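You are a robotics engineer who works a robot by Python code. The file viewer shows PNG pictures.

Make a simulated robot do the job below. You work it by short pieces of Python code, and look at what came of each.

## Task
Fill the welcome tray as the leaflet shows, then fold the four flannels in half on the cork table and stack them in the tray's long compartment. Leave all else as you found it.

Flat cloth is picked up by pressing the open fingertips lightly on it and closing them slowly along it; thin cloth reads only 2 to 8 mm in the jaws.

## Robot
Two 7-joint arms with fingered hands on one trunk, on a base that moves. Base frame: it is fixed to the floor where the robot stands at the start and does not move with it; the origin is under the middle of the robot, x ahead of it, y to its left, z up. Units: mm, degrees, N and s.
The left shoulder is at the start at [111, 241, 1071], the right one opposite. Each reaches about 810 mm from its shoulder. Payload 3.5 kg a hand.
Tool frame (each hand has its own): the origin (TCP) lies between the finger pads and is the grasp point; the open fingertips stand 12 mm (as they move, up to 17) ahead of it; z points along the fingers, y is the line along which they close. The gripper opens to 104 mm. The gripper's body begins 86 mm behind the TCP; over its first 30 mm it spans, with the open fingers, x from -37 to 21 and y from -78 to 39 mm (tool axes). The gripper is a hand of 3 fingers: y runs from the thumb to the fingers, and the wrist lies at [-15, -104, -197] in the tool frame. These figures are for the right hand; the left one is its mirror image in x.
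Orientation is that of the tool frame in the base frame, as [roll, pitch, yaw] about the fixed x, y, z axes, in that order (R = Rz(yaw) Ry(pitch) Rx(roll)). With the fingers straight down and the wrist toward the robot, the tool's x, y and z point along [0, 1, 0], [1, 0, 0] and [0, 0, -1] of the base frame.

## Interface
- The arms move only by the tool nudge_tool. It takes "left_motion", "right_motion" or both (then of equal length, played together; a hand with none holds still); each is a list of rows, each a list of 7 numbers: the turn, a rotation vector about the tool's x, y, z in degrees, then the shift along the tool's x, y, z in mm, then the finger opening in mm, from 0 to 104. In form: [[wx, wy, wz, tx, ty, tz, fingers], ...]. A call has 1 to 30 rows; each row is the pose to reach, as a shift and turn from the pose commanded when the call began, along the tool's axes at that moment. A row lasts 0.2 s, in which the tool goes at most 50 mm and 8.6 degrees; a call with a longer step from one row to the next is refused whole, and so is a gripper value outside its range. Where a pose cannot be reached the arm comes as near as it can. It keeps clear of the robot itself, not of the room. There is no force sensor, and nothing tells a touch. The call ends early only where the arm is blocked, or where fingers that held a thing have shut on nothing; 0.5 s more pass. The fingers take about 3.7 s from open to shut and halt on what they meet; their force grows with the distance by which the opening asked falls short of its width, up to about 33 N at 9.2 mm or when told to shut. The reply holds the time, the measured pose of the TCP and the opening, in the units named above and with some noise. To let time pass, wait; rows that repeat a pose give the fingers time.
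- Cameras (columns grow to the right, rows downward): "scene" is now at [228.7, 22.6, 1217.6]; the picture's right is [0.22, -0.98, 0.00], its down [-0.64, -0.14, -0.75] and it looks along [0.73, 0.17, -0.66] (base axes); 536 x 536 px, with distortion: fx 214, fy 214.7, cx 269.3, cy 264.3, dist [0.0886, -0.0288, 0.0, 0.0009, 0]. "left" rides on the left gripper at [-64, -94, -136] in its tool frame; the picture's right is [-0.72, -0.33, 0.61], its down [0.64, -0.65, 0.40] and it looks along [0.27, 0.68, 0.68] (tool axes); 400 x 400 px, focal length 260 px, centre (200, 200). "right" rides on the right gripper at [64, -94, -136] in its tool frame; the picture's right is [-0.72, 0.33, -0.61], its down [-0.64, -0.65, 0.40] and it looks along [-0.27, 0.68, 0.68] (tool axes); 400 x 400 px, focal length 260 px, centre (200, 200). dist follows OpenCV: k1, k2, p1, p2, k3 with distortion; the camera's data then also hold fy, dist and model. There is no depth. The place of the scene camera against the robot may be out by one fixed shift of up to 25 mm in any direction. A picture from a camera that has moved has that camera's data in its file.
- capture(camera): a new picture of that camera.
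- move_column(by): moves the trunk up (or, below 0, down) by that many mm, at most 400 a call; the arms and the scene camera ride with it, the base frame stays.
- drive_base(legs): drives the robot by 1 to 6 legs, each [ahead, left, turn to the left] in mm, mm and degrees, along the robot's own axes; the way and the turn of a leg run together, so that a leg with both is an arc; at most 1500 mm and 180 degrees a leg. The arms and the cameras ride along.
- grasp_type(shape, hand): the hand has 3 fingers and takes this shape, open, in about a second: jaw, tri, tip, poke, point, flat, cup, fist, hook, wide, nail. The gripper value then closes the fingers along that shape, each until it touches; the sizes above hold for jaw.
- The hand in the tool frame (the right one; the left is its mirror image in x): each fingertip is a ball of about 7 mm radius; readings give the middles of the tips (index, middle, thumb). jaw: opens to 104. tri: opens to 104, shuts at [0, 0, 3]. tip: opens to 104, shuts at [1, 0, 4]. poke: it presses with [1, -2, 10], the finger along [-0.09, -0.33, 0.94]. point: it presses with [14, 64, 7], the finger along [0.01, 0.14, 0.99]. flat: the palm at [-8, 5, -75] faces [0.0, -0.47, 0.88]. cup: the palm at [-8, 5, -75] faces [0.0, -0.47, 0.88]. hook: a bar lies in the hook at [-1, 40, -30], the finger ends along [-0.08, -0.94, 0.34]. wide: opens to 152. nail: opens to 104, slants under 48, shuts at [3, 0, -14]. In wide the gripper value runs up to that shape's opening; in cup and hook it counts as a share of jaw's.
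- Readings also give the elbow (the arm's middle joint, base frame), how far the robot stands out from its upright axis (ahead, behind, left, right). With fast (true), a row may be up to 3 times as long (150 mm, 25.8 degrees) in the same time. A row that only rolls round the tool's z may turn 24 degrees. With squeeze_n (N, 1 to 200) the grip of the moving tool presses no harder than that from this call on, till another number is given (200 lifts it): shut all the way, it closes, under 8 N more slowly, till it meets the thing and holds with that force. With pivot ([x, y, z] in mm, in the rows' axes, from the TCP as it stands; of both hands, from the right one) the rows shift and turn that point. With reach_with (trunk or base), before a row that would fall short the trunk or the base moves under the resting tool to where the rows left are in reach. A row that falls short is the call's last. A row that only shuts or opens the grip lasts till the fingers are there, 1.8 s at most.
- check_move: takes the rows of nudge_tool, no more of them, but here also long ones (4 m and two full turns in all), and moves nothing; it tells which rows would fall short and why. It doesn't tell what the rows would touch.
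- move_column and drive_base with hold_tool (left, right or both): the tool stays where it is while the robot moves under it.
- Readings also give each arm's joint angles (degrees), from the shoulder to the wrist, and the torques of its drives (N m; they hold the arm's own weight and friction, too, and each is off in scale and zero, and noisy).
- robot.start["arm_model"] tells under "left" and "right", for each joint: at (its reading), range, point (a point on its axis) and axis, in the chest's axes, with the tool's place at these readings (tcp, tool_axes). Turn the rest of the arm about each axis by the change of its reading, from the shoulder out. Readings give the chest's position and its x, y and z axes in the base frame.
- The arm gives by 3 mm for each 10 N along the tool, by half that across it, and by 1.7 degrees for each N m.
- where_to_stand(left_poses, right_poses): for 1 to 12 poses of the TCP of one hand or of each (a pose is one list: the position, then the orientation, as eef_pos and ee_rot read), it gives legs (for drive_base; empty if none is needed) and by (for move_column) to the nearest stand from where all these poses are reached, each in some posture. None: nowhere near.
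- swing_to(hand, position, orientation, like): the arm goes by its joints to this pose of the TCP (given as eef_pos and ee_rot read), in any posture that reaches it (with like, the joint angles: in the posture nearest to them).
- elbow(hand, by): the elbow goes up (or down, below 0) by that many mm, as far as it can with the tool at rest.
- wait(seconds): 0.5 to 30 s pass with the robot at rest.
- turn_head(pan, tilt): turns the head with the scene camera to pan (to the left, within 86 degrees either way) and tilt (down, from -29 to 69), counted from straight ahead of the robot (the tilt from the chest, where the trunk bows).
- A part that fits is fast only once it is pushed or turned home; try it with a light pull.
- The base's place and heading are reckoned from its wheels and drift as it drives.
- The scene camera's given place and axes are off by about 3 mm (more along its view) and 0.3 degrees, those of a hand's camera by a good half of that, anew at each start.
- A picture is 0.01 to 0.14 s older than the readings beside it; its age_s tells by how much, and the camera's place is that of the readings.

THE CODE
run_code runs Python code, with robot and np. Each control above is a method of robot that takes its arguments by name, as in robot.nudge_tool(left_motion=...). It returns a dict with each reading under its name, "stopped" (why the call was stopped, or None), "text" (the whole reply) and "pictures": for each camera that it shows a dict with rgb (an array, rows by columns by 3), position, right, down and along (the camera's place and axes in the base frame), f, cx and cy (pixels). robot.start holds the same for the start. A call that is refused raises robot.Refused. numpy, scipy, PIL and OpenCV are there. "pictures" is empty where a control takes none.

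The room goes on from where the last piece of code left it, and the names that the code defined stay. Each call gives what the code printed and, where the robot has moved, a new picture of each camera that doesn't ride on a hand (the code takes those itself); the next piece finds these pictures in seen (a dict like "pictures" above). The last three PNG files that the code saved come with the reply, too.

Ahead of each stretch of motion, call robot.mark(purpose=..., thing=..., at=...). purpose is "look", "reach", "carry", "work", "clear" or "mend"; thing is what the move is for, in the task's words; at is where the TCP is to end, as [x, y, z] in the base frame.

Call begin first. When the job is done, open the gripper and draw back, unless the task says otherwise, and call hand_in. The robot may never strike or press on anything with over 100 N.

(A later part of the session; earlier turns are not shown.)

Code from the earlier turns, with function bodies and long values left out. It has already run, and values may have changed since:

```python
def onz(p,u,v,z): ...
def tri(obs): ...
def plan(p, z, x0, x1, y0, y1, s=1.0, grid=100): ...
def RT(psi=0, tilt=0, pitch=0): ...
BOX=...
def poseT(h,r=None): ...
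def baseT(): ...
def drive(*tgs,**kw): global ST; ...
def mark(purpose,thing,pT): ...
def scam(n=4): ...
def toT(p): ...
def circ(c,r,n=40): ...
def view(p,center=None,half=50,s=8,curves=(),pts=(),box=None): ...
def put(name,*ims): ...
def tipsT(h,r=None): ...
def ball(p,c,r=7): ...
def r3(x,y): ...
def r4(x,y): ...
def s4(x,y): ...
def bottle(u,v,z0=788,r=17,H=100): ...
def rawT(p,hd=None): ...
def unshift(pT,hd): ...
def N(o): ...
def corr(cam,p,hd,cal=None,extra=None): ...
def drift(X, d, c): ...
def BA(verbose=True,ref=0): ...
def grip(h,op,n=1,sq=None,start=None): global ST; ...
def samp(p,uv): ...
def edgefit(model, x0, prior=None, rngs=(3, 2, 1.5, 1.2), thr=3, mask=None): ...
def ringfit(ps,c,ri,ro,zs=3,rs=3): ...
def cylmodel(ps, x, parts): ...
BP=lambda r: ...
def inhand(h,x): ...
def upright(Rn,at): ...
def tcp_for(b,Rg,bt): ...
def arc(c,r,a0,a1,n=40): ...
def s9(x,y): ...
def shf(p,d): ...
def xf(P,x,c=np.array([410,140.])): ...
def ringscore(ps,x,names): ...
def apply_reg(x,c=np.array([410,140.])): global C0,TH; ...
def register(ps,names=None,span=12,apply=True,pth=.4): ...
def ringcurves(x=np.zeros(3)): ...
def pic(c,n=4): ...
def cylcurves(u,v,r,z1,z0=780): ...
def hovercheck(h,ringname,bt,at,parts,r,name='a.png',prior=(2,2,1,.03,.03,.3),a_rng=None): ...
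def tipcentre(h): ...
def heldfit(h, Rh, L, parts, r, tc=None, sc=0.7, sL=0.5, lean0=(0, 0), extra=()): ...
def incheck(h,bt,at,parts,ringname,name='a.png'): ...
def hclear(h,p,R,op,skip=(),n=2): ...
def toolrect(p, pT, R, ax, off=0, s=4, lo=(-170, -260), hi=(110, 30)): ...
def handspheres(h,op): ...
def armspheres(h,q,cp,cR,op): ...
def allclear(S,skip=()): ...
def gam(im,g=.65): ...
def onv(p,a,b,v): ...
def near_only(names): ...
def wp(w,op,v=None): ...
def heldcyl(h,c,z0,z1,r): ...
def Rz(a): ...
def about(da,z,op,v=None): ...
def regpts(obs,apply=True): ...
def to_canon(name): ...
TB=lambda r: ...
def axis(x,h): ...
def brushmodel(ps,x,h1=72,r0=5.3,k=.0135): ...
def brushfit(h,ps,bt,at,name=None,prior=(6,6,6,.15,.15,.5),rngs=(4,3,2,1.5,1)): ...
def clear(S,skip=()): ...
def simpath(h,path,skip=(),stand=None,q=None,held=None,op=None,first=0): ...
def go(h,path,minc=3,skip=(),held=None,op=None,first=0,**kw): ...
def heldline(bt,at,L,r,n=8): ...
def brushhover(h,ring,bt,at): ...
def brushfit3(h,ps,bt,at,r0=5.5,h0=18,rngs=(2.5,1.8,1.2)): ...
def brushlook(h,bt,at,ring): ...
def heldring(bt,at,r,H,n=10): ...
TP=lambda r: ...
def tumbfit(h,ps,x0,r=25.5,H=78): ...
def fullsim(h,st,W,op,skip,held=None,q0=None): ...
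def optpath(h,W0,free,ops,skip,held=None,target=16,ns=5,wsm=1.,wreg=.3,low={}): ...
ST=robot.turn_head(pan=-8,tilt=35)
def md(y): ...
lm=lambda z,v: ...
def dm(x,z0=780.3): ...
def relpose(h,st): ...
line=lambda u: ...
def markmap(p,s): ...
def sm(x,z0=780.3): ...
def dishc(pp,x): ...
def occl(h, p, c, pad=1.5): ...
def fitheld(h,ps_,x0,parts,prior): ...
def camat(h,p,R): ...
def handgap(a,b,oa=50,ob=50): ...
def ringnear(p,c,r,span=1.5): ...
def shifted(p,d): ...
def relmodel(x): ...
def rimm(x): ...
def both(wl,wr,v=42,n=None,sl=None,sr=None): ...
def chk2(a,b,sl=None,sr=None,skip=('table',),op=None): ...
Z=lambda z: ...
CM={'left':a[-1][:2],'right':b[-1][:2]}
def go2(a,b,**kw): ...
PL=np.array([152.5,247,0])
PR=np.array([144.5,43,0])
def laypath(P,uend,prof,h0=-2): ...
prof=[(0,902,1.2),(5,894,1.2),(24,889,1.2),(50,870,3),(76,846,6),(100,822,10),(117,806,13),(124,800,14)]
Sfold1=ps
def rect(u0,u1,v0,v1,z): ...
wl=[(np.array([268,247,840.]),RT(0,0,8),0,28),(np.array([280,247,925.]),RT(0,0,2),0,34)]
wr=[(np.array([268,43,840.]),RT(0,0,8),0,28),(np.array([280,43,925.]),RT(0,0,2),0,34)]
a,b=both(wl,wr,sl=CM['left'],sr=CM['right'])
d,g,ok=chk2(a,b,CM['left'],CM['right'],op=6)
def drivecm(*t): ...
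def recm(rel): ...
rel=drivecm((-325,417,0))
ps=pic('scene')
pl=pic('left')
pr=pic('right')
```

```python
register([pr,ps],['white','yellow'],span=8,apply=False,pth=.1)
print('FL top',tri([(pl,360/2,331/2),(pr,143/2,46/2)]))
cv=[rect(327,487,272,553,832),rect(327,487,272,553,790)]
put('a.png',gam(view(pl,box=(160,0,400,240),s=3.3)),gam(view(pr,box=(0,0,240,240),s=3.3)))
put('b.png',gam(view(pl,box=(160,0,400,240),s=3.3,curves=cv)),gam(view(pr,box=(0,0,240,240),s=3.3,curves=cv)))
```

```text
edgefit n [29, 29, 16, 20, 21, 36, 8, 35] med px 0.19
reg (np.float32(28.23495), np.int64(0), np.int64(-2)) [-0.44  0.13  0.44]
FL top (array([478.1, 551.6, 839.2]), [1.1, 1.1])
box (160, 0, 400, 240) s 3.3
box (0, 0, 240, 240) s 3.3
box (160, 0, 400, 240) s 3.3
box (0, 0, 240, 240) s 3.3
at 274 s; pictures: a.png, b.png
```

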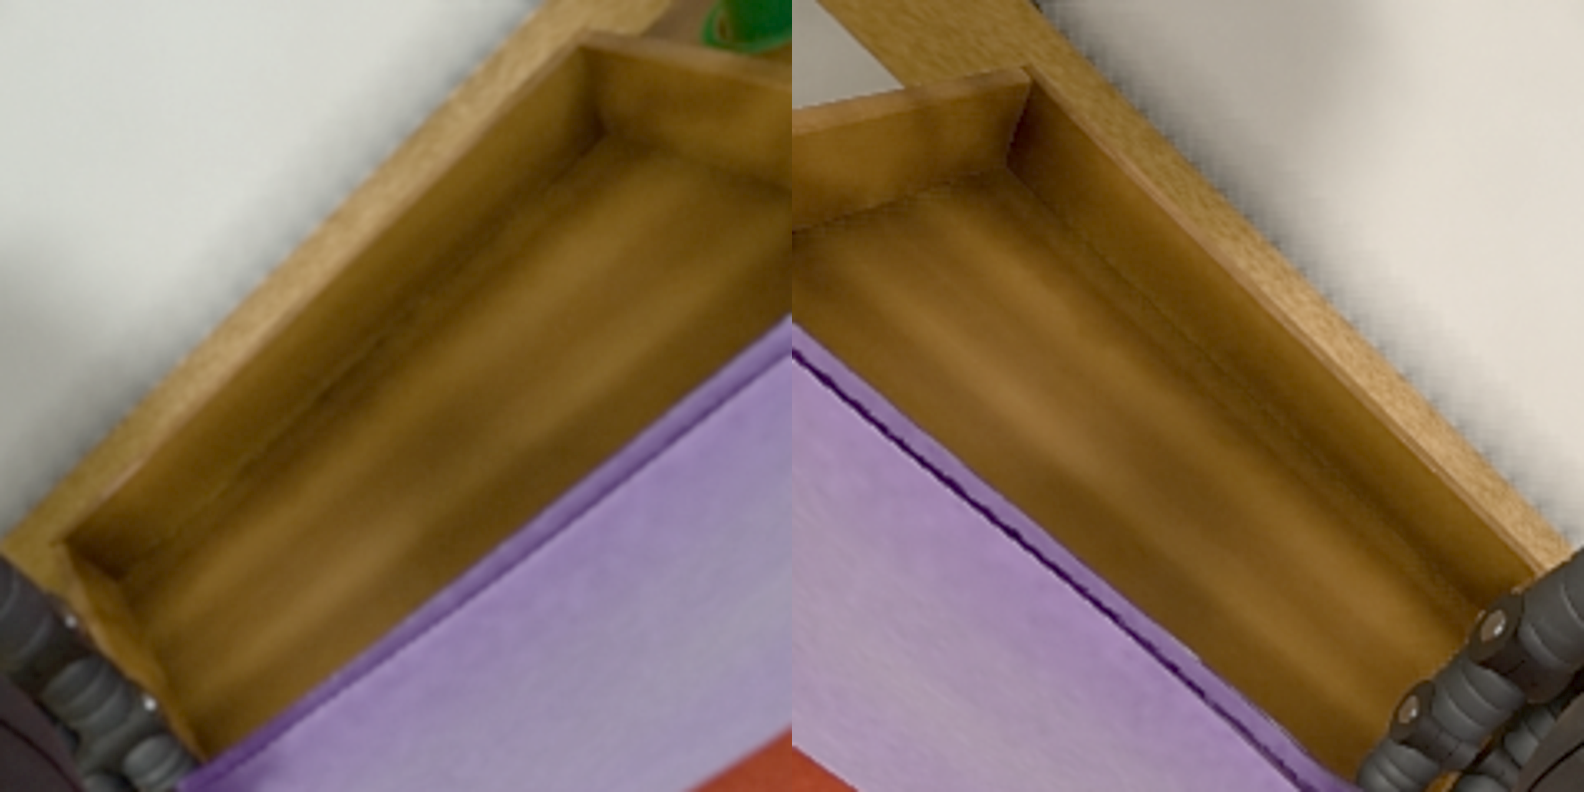

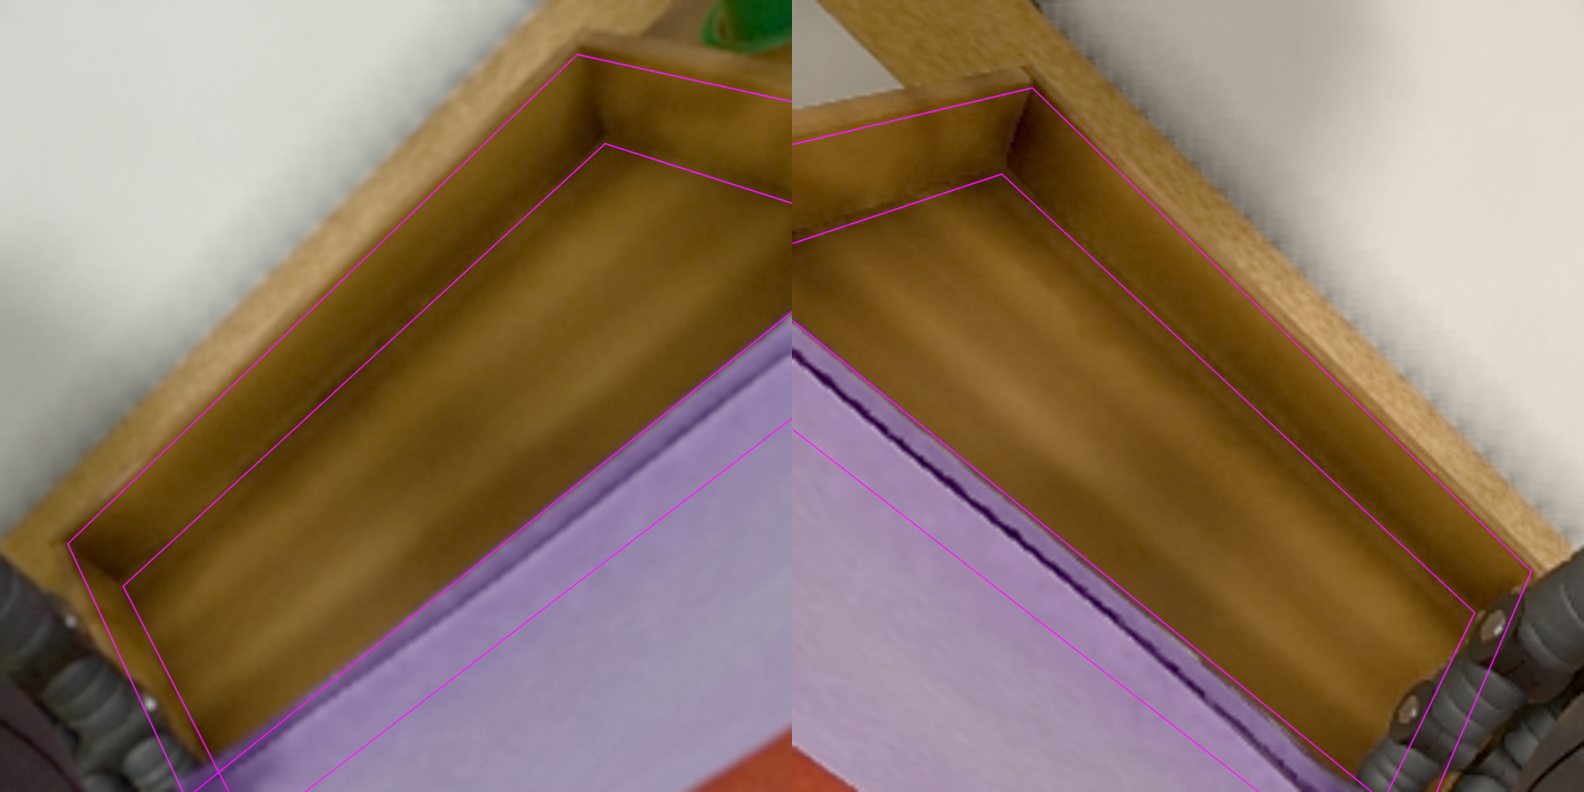

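```python
A=tri([(pl,160+66/3.3,545/3.3),(pr,238/3.3,80/3.3),(Sfold1,35+465/8,250+226/8)]);B=tri([(pl,160+122/3.3,581/3.3),(pr,213/3.3,165/3.3),(Sfold1,35+515/8,250+318/8)]);print(A,B)
for zt,zf in ((832,790),(835,793)):
    print(zt,zf,'FLtop',onz(pr,238/3.3,80/3.3,zt),'FLbot',onz(pr,213/3.3,165/3.3,zf),'FRtop',onz(pl,160+585/3.3,48/3.3,zt),'FRbot',onz(pl,160+605/3.3,132/3.3,zf),'NL in',onz(Sfold1,35+118/8,250+622/8,zt),'NL out',onz(Sfold1,35+72/8,250+652/8,zt))
print(tri([(ps,484/2.5,838/2.5),(pl,547/2,620/2)]),tri([(ps,761/2.5,810/2.5),(pr,258/2,658/2)]))
```

```text
(array([492.2, 556.1, 829.7]), [1.0, 1.6, 0.9]) (array([483.8, 550.7, 795.8]), [0.5, 1.5, 1.1])
832 790 FLtop [489.8 556.3 832. ] FLbot [492.9 556.2 790. ] FRtop [486.6 268.9 832. ] FRbot [492.7 267.5 790. ] NL in [322.9 557.3 832. ] NL out [314.2 562.5 832. ]
835 793 FLtop [485.3 553.9 835. ] FLbot [489.1 554.2 793. ] FRtop [482.2 271.4 835. ] FRbot [489.  269.6 793. ] NL in [319.9 554.  835. ] NL out [311.3 559.2 835. ]
(array([237. , 535.5, 819.7]), [0.1, 0.1]) (array([229.9, 290.4, 819. ]), [0.5, 0.5])
at 274 s; pictures: none, as the robot has not moved
```

```python
BOX.pop('traylong',None)
BOX.update(wfront=([313,262,780],[323,563,833]),wback=([487,262,780],[497,563,833]),wleft=([313,554,780],[497,563,833]),wright=([313,261,780],[497,270,833]),tfloor=([313,262,780],[497,563,792.5]))
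recm(rel);print(CM['left'][0],CM['right'][0])
def placepath(h,v,zf,uend=442):
    P=[(290,923,2),(325,907,4),(360,882,7),(392,857,10),(417,835,13),(uend-8,zf+7,15),(uend-2,zf+2,15),(uend,zf,15)]
    v0=CM[h][0][1];k=(zf-811)
    return [(np.array([u,v0+(v-v0)*min(1,(i+1)/3),z+(k*min(1,i/4) if i<5 else 0)]),RT(0,0,pt),0) for i,(u,z,pt) in enumerate(P)]
vL,vR=CM['left'][0][1]-1,CM['right'][0][1]-1
a=placepath('left',vL,811);b=placepath('right',vR,811)
d,g,ok=chk2(a,b,CM['left'],CM['right'],op=6);assert ok and d>3
mark('carry','purple flannel',b[-1][0])
go2(a,b)
pl=pic('left');pr=pic('right');ps=pic('scene')
put('a.png',gam(view(pl,box=(0,0,400,400),s=2)),gam(view(pr,box=(0,0,400,400),s=2)))
put('b.png',gam(view(ps,box=(160,230,340,340),s=8)))
```

```text
[255.6 519.6 924.9] [256.9 315.2 924.2]
 sim left rows 8 ikerr 0.0 margin 31 q [ 90.  16. -84.  62.  32. -54.  64.] [('tfloor', 5, (7, 18)), ('wleft', 14, (7, 12)), ('wback', 16, (7, 3)), ('leaflet', 34, (7, 34))]
 sim right rows 8 ikerr 0.0 margin 35 q [ 91.  17. -86.  63.  33. -53.  64.] [('tfloor', 5, (7, 18)), ('wback', 16, (7, 3)), ('wright', 23, (7, 12)), ('trayblock', 30, (7, 9))]
 gap 34 every row is in reach
t 276.4 left stopped None T [439.9 515.7 811.6] open 1.9 q [91.7, 15.5, -86.6, 62.1, 34.1, -53.0, 64.4] chest [-231.4  422.4 1079. ] ('err', array([-2.1, -2.9,  0.6]), np.float64(0.73))
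t 276.4 right stopped None T [441.5 316.5 813.9] open 0.6 q [95.3, 17.0, -93.5, 63.1, 36.8, -50.3, 68.4] chest [-231.4  422.4 1079. ] ('err', array([-0.5,  2.3,  2.9]), np.float64(0.35))
box (0, 0, 400, 400) s 2
box (0, 0, 400, 400) s 2
box (160, 230, 340, 340) s 8
at 276 s; pictures: scene, a.png, b.png
```

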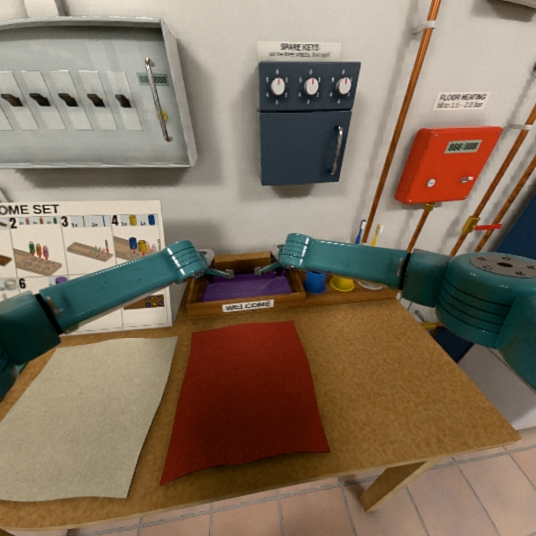

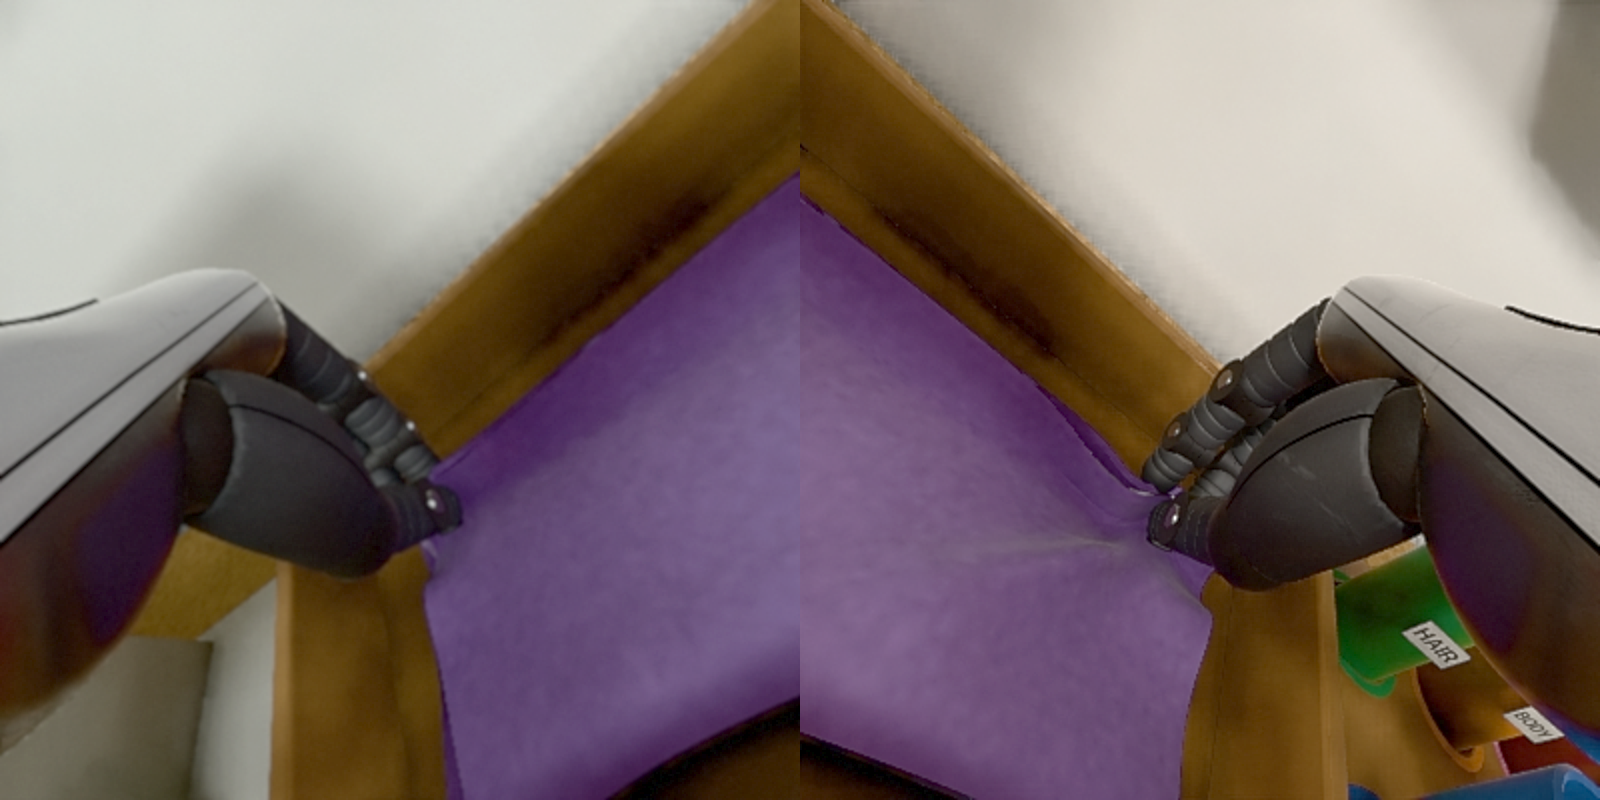

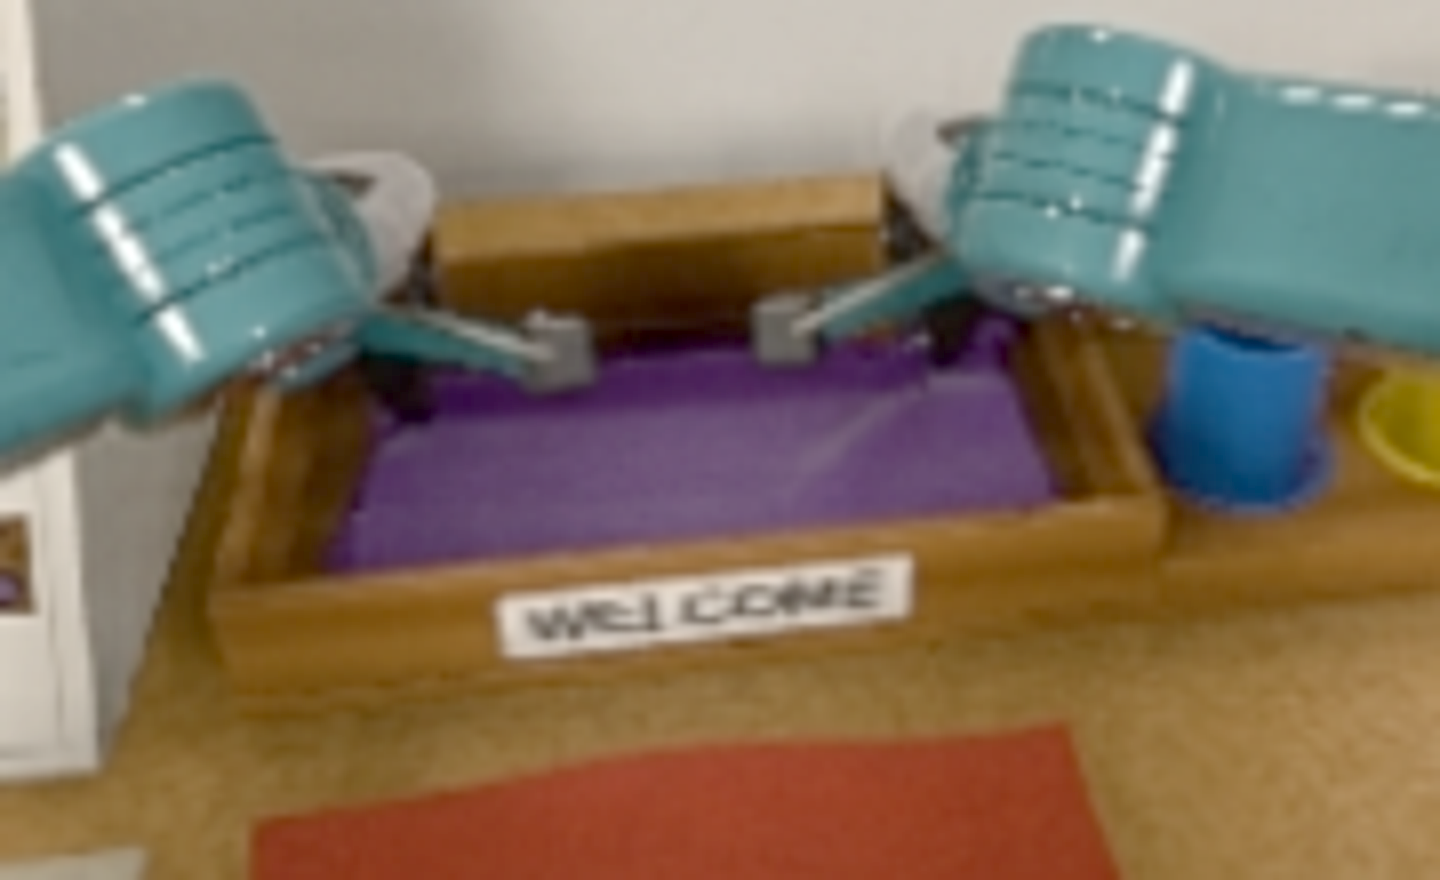

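```python
mark('clear','purple flannel',[400,316,900])
(pL,RL_),(pR,RR_)=CM['left'],CM['right']
a=[(pL+[0,-2,1],RL_,26)];b=[(pR+[0,2,2],RR_,26)]
go2(a,b)
pl1=pic('left');pr1=pic('right')
a=[(pL+[du,-2,dz],RT(0,0,pt),o) for du,dz,pt,o in ((0,10,15,28),(-3,32,13,32),(-16,62,10,36),(-36,85,7,40))]
b=[(pR+[du,2,dz],RT(0,0,pt),o) for du,dz,pt,o in ((0,10,15,28),(-3,32,13,32),(-16,62,10,36),(-36,85,7,40))]
d,g,ok=chk2(a,b,CM['left'],CM['right']);assert ok and d>3
go2(a,b)
pl=pic('left');pr=pic('right');ps=pic('scene')
put('c.png',gam(view(pl1,box=(0,0,400,400),s=2)),gam(view(pr1,box=(0,0,400,400),s=2)))
put('a.png',gam(view(pl,box=(0,0,400,400),s=2)),gam(view(pr,box=(0,0,400,400),s=2)))
put('b.png',gam(view(ps,box=(160,230,340,340),s=8)))
```

```text
t 277.1 left stopped None T [440.9 514.  812.8] open 23.7 q [91.8, 15.2, -86.5, 61.9, 34.0, -53.2, 64.5] chest [-230.9  422.3 1078.9] ('err', array([-1.1, -2.6,  0.8]), np.float64(0.6))
t 277.1 right stopped None T [442.4 317.7 814.7] open 23.4 q [95.4, 16.8, -93.4, 63.0, 36.8, -50.5, 68.3] chest [-230.9  422.3 1078.9] ('err', array([0.4, 1.4, 1.7]), np.float64(0.42))
 sim left rows 4 ikerr 0.0 margin 39 q [ 99.  18. -80.  71.  47. -70.  56.] [('wback', 11, (0, 2)), ('tfloor', 12, (0, 18)), ('wleft', 18, (0, 10)), ('leaflet', 36, (0, 34))]
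 sim right rows 4 ikerr 0.0 margin 40 q [102.  20. -84.  71.  50. -67.  57.] [('wback', 11, (0, 2)), ('tfloor', 12, (0, 18)), ('wright', 27, (0, 10)), ('trayblock', 34, (0, 9))]
 gap 30 every row is in reach
t 279.4 left stopped None T [406.  515.6 895.1] open 39.8 q [99.9, 18.6, -81.2, 70.5, 48.1, -68.3, 56.6] chest [-231.   422.5 1079.7] ('err', array([ 0. , -1. , -0.9]), np.float64(0.45))
t 279.4 right stopped None T [407.  318.9 896.7] open 39.4 q [104.9, 20.2, -89.8, 71.5, 53.1, -64.0, 59.9] chest [-231.   422.5 1079.7] ('err', array([1. , 2.7, 0.7]), np.float64(0.59))
box (0, 0, 400, 400) s 2
box (0, 0, 400, 400) s 2
box (0, 0, 400, 400) s 2
box (0, 0, 400, 400) s 2
box (160, 230, 340, 340) s 8
at 279 s; pictures: scene, c.png, a.png, b.png
```

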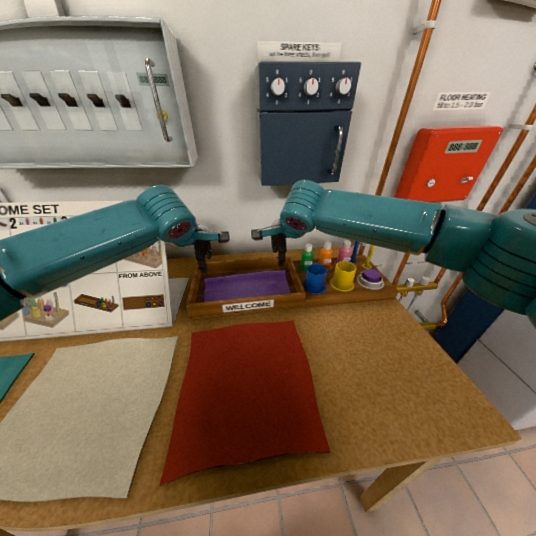

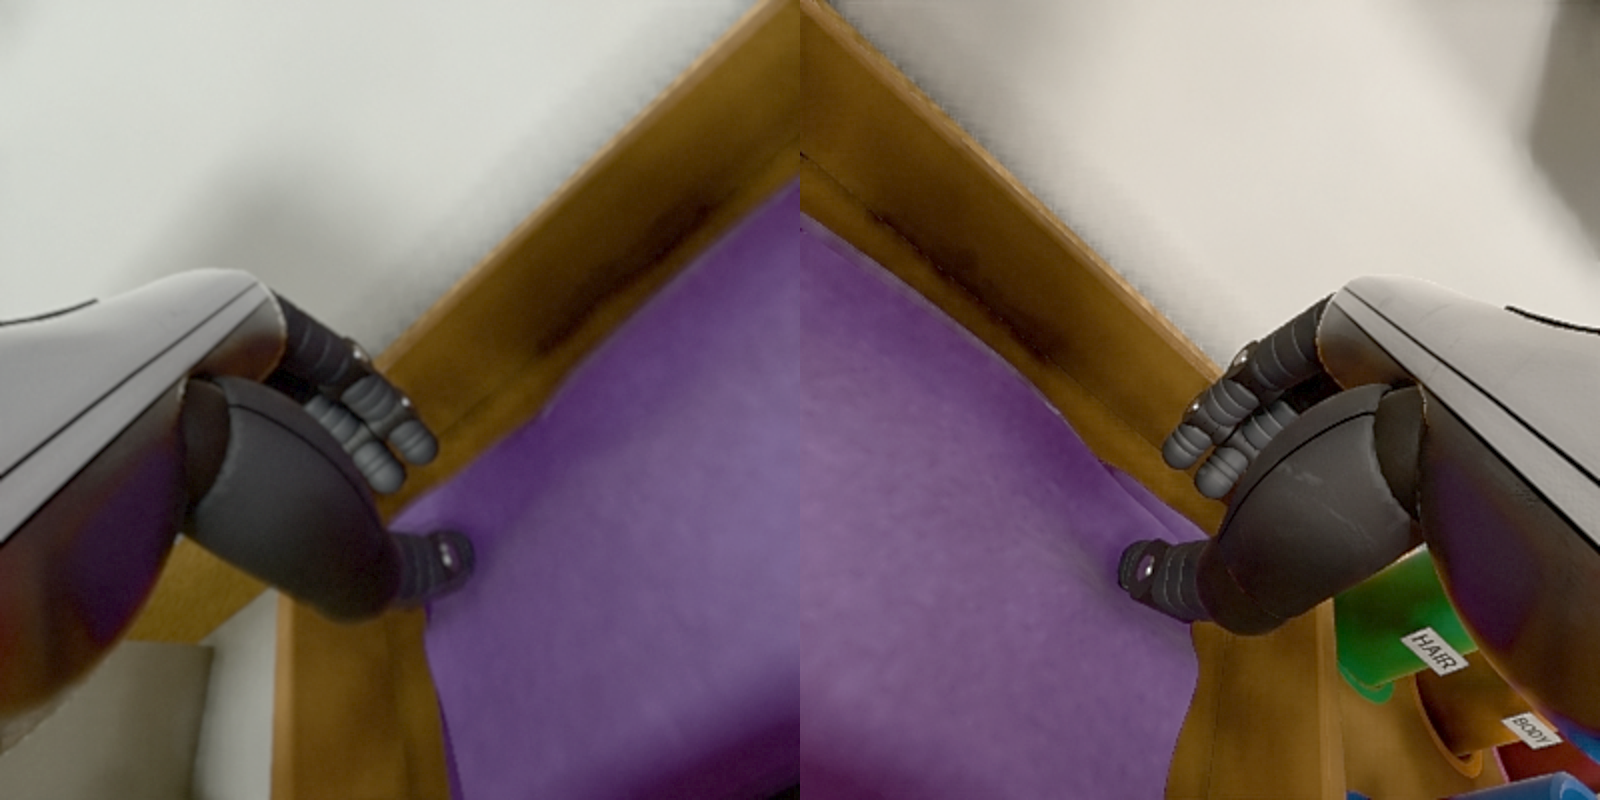

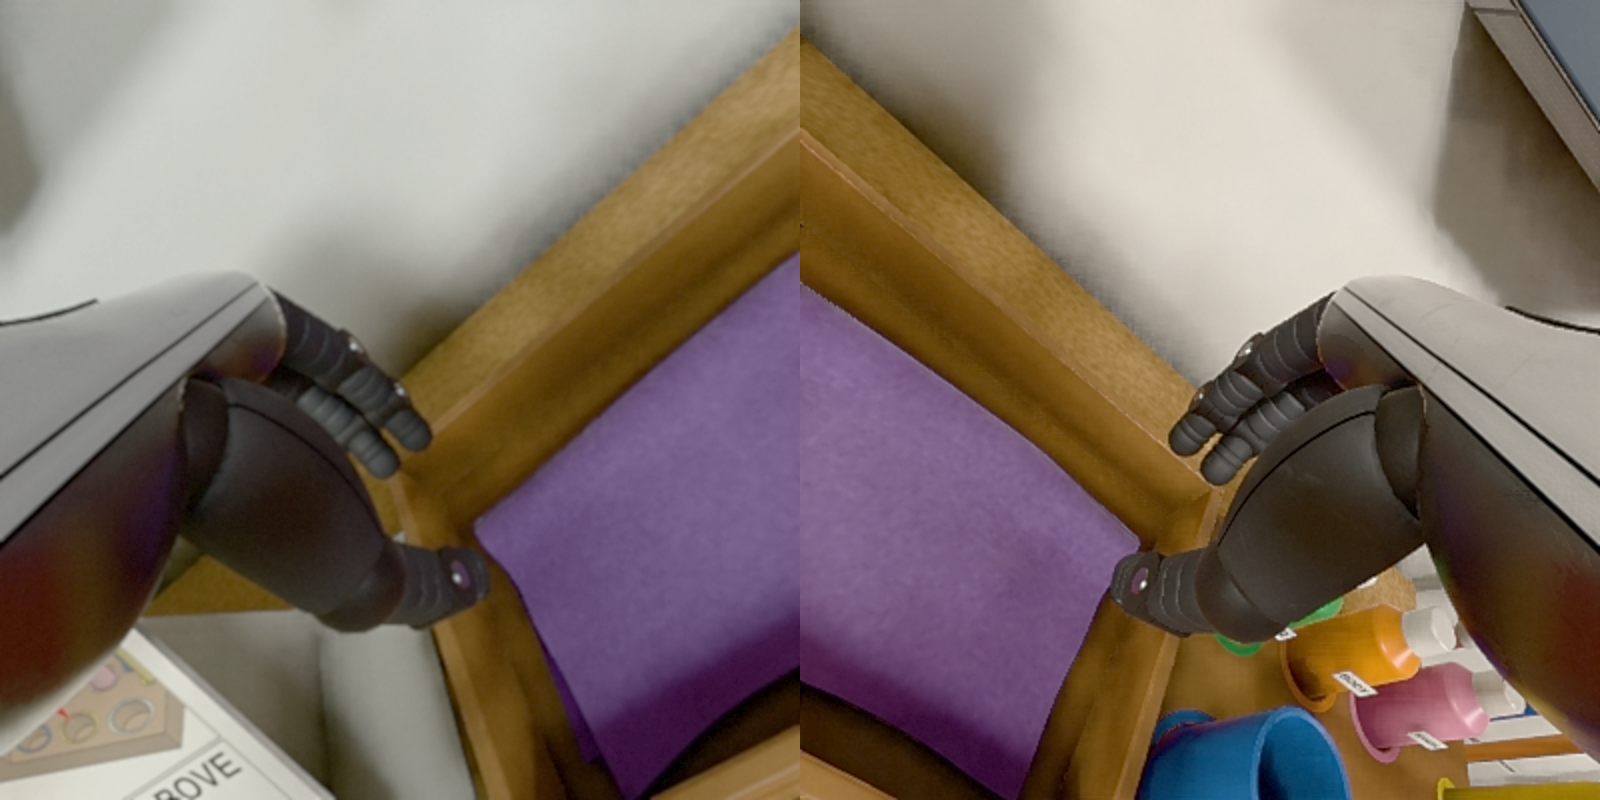

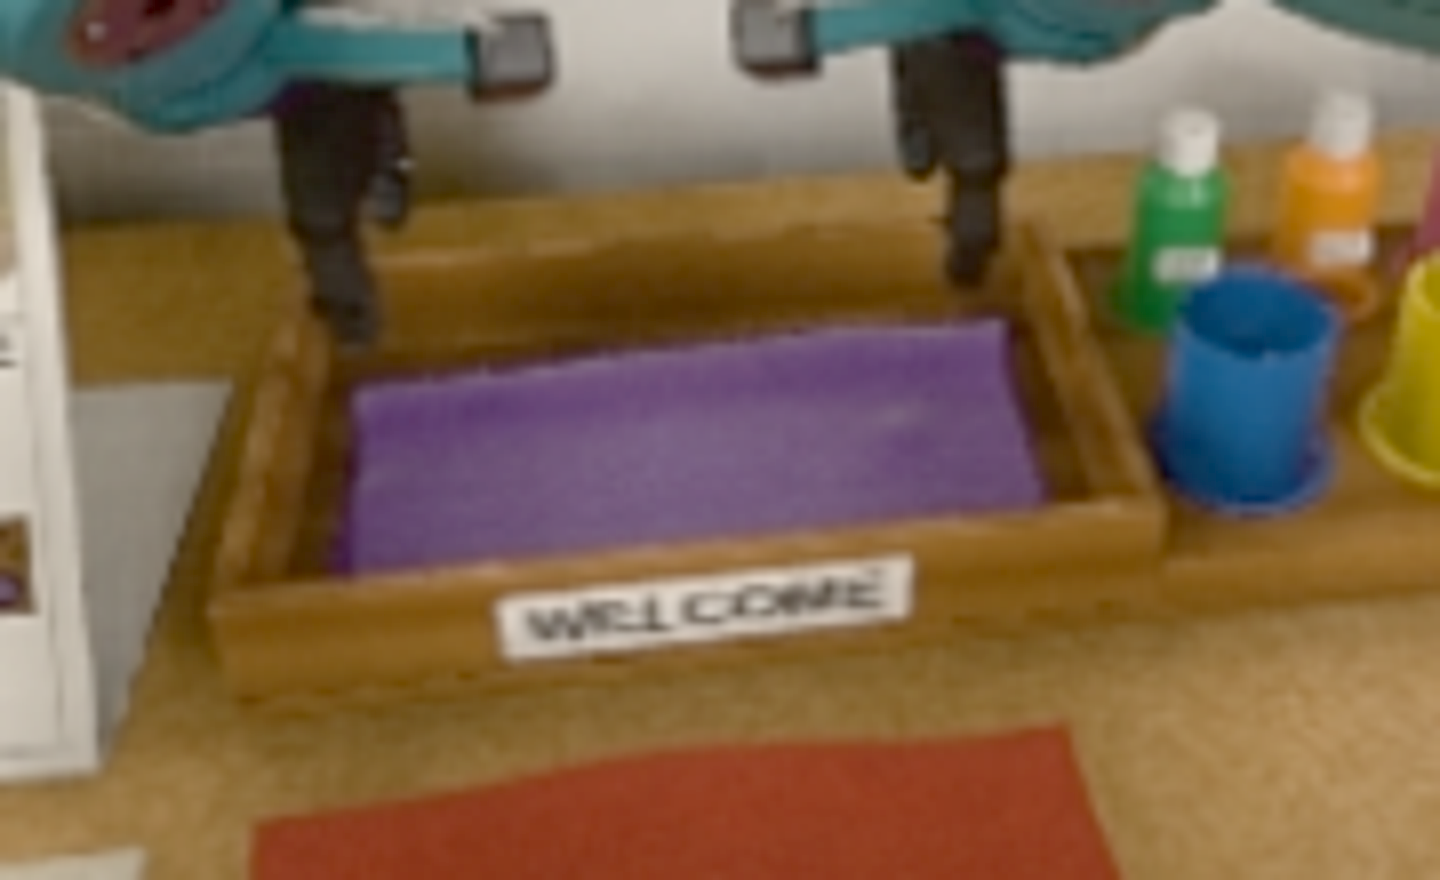

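```python
print('bottom corner',onz(pl,590/2,762/2,795),'top',onz(pl,628/2,802/2,798),'fold L',tri([(pl,474/2,524/2),(ps,160+355/8,230+388/8)]),'fold R',tri([(pr,341/2,543/2),(ps,160+1005/8,230+318/8)]))
put('a.png',gam(plan(pl,797,310,500,260,570,2.5)),gam(plan(pr,797,310,500,260,570,2.5)))
put('b.png',gam(plan(ps,782.5,-20,330,250,600,2.5)))
```

```text
bottom corner [343.2 539.5 795. ] top [328. 532. 798.] fold L (array([449.3, 537.2, 806.7]), [0.1, 0.1]) fold R (array([445.3, 288.5, 814.3]), [0.7, 0.7])
at 279 s; pictures: a.png, b.png
```

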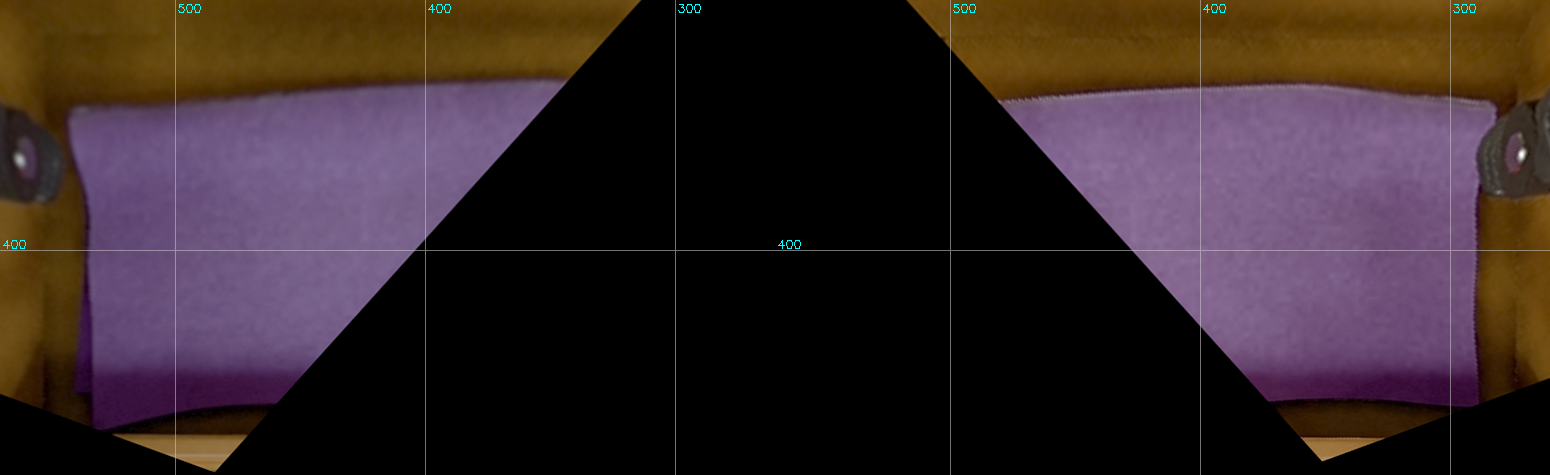

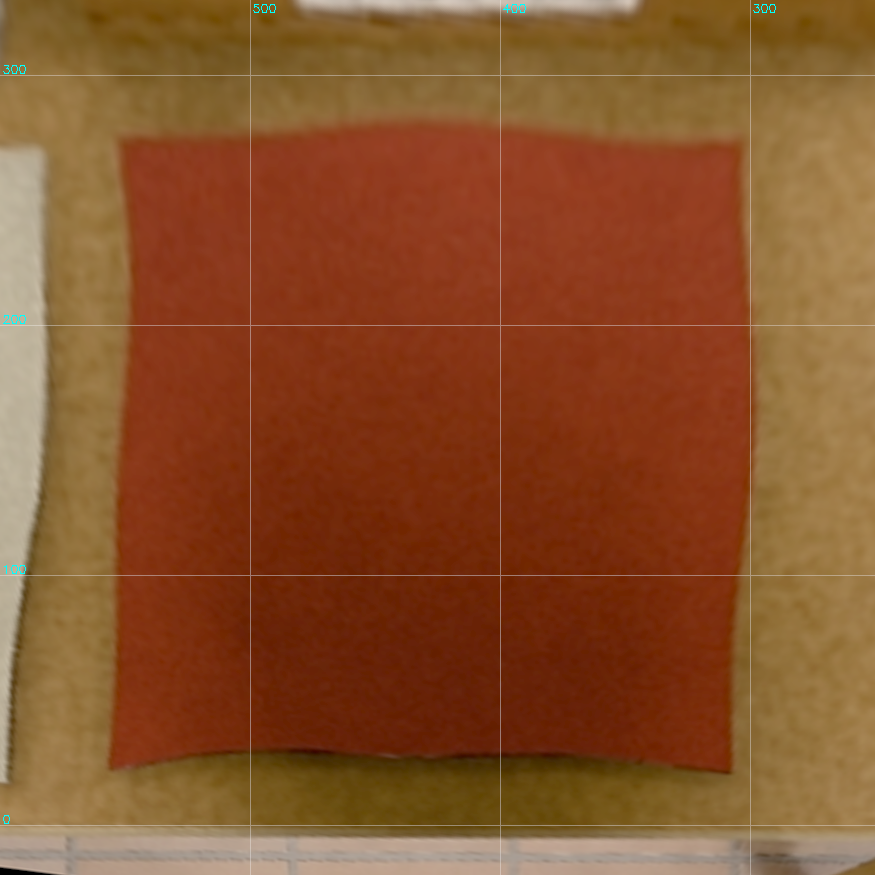

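```python
def approach(PL,PR,hd,via=()):
    Rp=RT(hd,0,1.2)
    wl=[(np.array([u,CM['left'][0][1]*(1-f)+PL[1]*f,z]),RT(hd*f,0,pt),54) for u,z,pt,f in via]+[(PL+Z(803),Rp,54,36)]
    wr=[(np.array([u,CM['right'][0][1]*(1-f)+PR[1]*f,z]),RT(hd*f,0,pt),54) for u,z,pt,f in via]+[(PR+Z(803),Rp,54,36)]
    a,b=both(wl,wr,sl=CM['left'],sr=CM['right'])
    a+=[(PL+Z(z),Rp,54) for z in (796,791.8)];b+=[(PR+Z(z),Rp,54) for z in (796,791.5)]
    return a,b
def pinch(PL,PR,hd):
    Rp=RT(hd,0,1.2);ops=list(np.arange(50.5,0,-3.6))+[0,0];zz=np.linspace(0,.6,len(ops))
    zl,zr=CM['left'][0][2],CM['right'][0][2]
    go2([(PL+Z(zl+z),Rp,o) for o,z in zip(ops,zz)],[(PR+Z(zr+z),Rp,o) for o,z in zip(ops,zz)],squeeze_n=25)
    print(ST['left_fingertips'],ST['right_fingertips'])
for h in CM: CM[h]=poseT(h)
PL=np.array([146.5,529.5,0]);PR=np.array([145.5,322,0])
a,b=approach(PL,PR,0,via=[(290,890,4,.5),(175,845,2,.95)])
d,g,ok=chk2(a,b,CM['left'],CM['right']);assert ok and d>10
mark('reach','red flannel',PR+Z(792))
go2(a,b)
pl=pic('left');pr=pic('right')
put('a.png',gam(view(pl,box=(0,0,400,400),s=2)),gam(view(pr,box=(0,0,400,400),s=2)))
```

```text
sim left rows 11 ikerr 0.1 margin 11 q [  95.   37. -101.  132.   36.  -89.  100.] [('wfront', 45, (3, 0)), ('leaflet', 47, (0, 31)), ('wleft', 49, (3, 9)), ('tfloor', 85, (3, 0))]
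 sim right rows 11 ikerr 0.1 margin 12 q [  96.   35. -102.  131.   36.  -89.  101.] [('wfront', 45, (3, 0)), ('wright', 58, (3, 9)), ('blue', 59, (1, 9)), ('green', 75, (0, 9))]
 gap 30 every row is in reach
t 282.1 left stopped None T [146.1 531.  794.6] open 54.0 q [87.2, 38.0, -91.5, 132.2, 33.7, -92.9, 92.9] chest [-231.4  422.4 1079.4] ('err', array([-0.4,  1.5,  2.8]), np.float64(0.5))
t 282.1 right stopped None T [144.6 321.3 794.6] open 52.9 q [94.9, 35.6, -99.4, 131.6, 36.4, -89.8, 99.4] chest [-231.4  422.4 1079.4] ('err', array([-0.9, -0.7,  3.1]), np.float64(0.22))
box (0, 0, 400, 400) s 2
box (0, 0, 400, 400) s 2
at 282 s; pictures: scene, a.png
```

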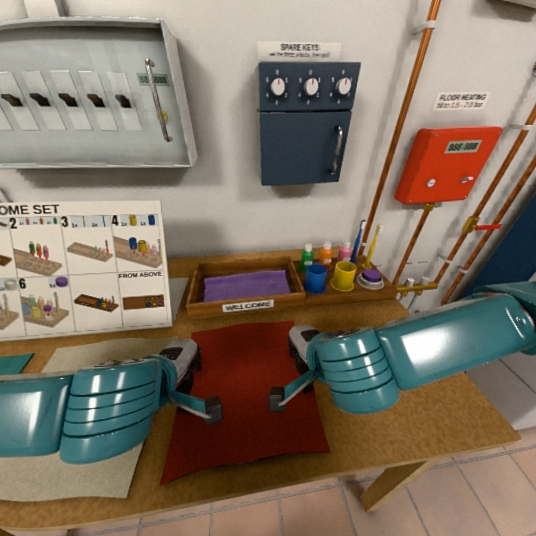

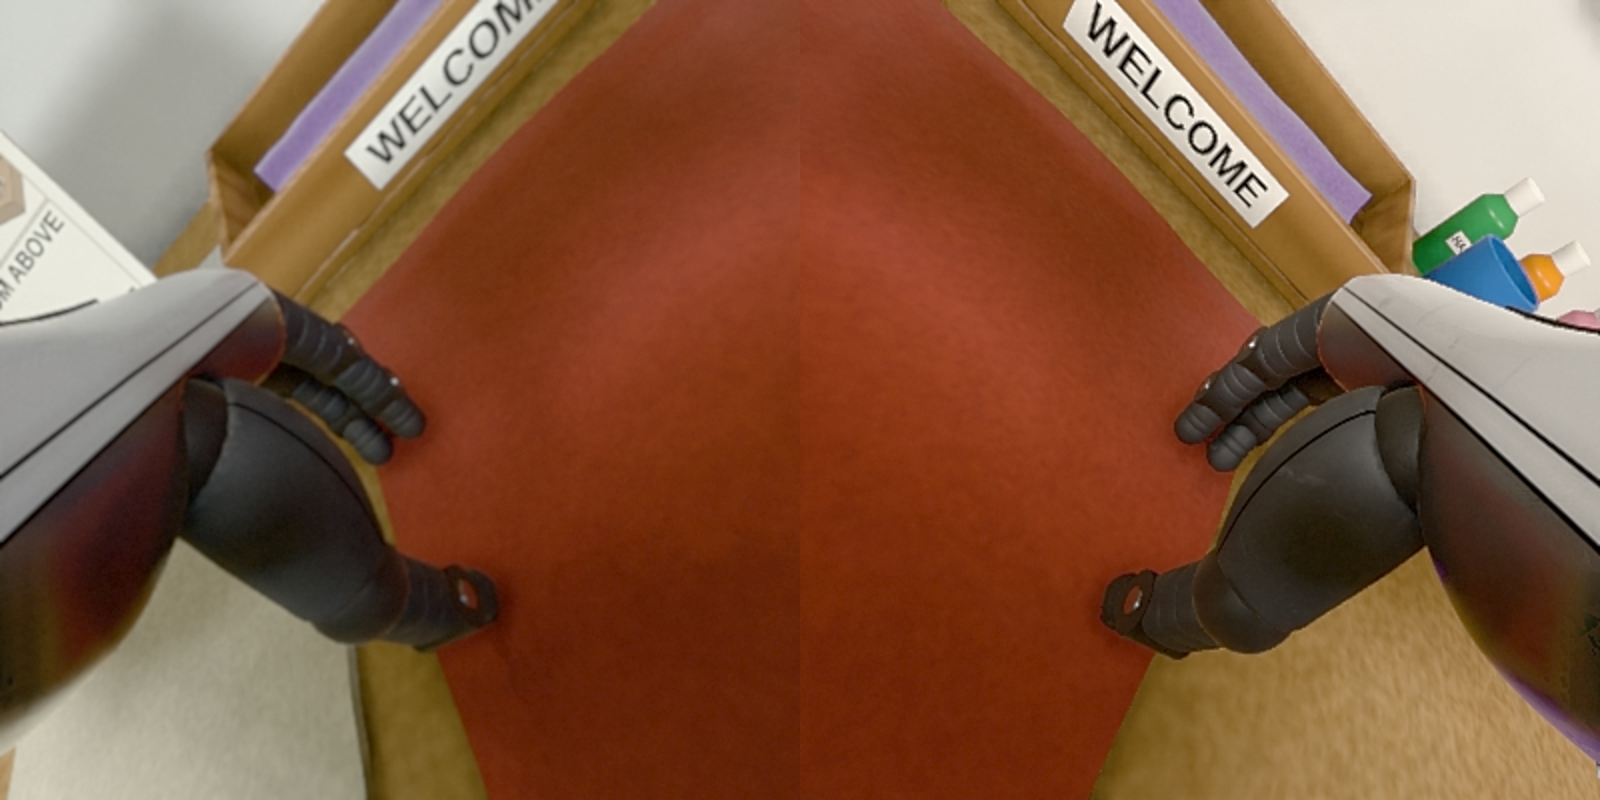

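```python
pinch(PL,PR,0)
pl=pic('left');pr=pic('right');ps=pic('scene')
put('a.png',gam(view(pl,box=(0,0,400,400),s=2)),gam(view(pr,box=(0,0,400,400),s=2)))
put('b.png',gam(plan(ps,782.5,-20,330,250,600,2.5)))
```

```text
t 287.6 left stopped None T [145.9 529.7 795.3] open 4.3 q [87.2, 38.0, -91.4, 132.3, 33.7, -92.9, 93.0] chest [-231.5  422.1 1079.3] ('err', array([-0.6,  0.2,  2.9]), np.float64(0.5))
t 287.6 right stopped None T [144.6 321.5 795.5] open 8.4 q [95.0, 35.6, -99.4, 131.7, 36.4, -89.8, 99.4] chest [-231.5  422.1 1079.3] ('err', array([-0.9, -0.5,  3.4]), np.float64(0.15))
[[-3.2, 10.4, 4.2], [11.1, 4.9, 2.4], [-0.2, -1.7, -0.1]] [[3.7, 8.4, 2.9], [-11.4, 10.6, 3.0], [0.2, -7.1, 1.6]]
box (0, 0, 400, 400) s 2
box (0, 0, 400, 400) s 2
at 288 s; pictures: scene, a.png, b.png
```

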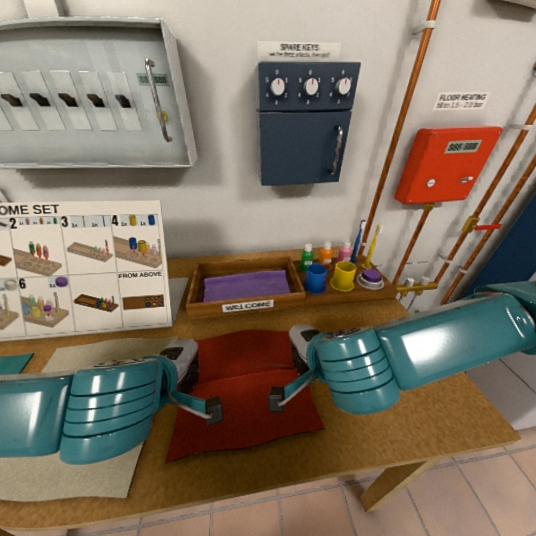

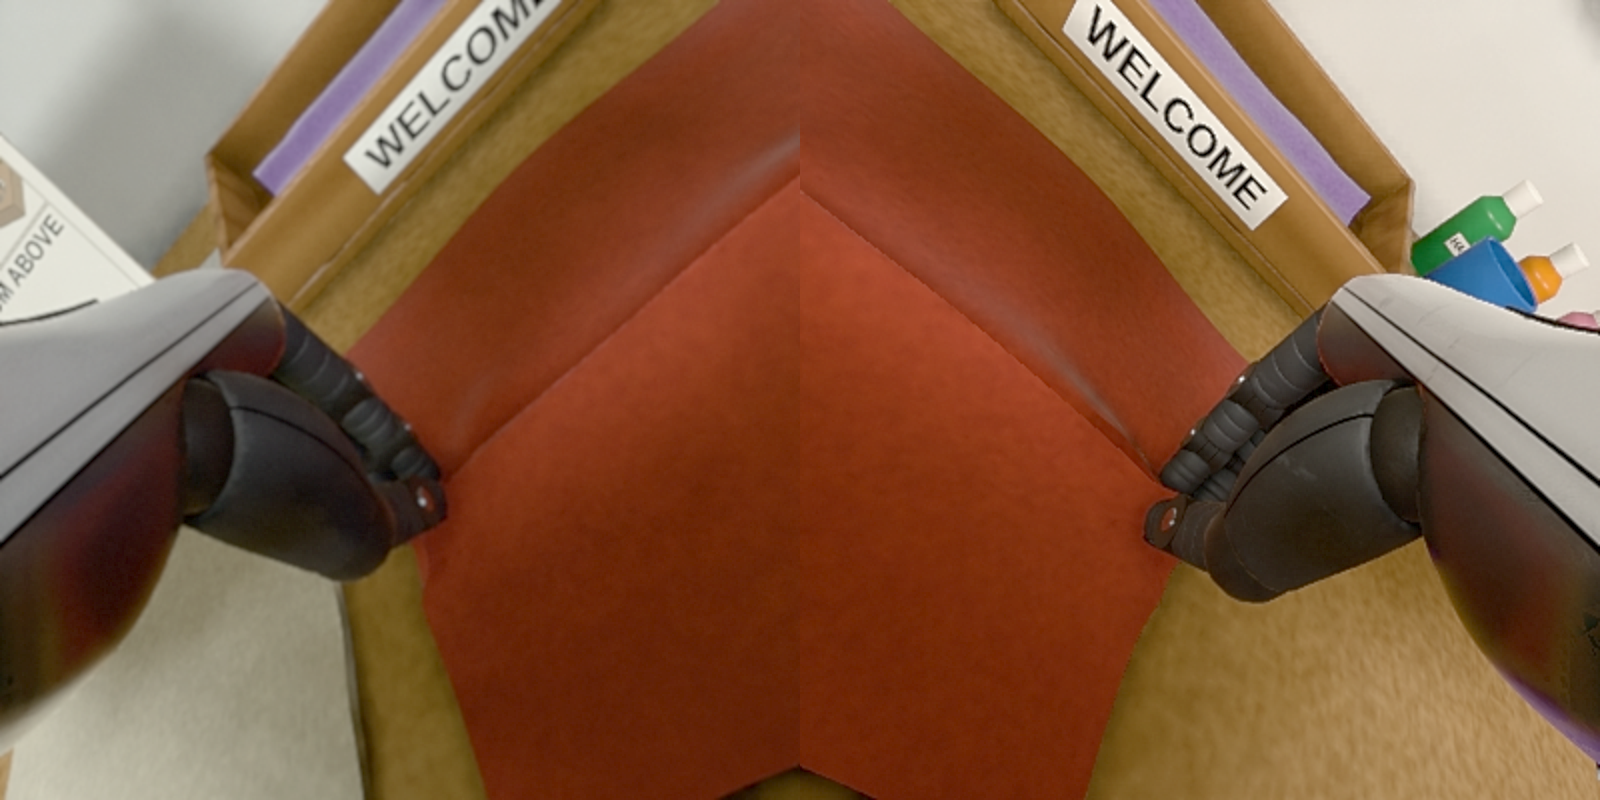

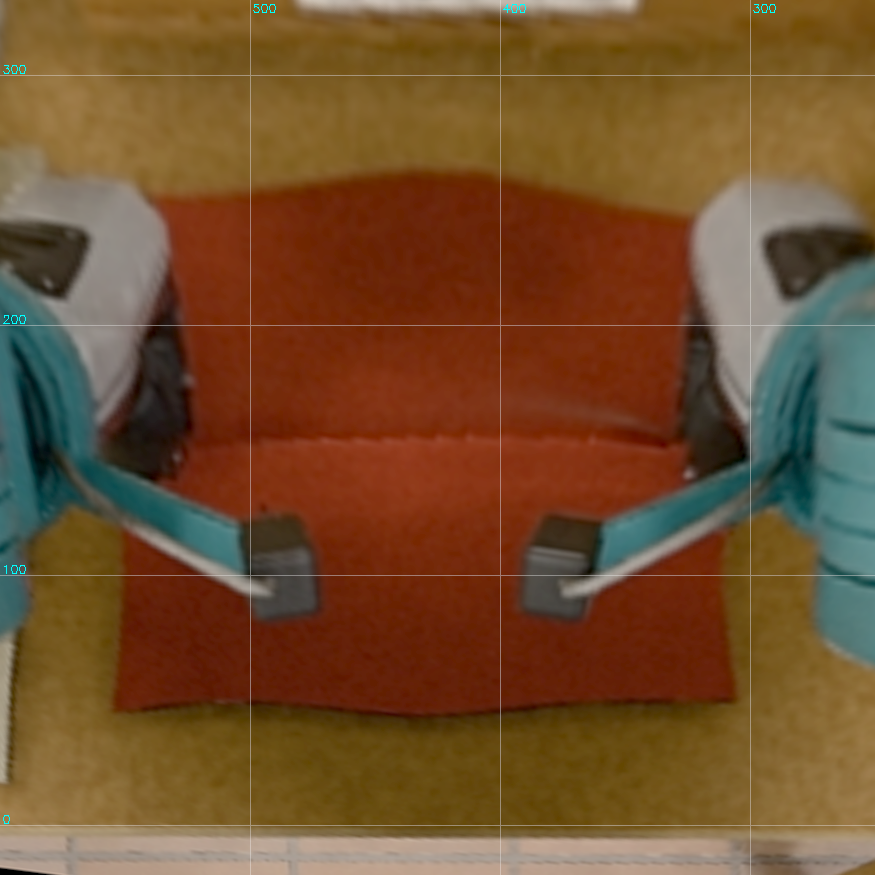

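```python
def stretch(im):
    f=im.astype(np.float32);g=f.mean(2,keepdims=True);lo,hi=np.percentile(g,[1,99]);return np.clip((f-lo*.6)/(hi-lo*.6)*200,0,255).astype(np.uint8)
put('a.png',stretch(gam(view(pl,box=(170,190,290,310),s=6.5))),stretch(gam(view(pr,box=(110,190,230,310),s=6.5))))
```

```text
box (170, 190, 290, 310) s 6.5
box (110, 190, 230, 310) s 6.5
at 288 s; pictures: a.png
```

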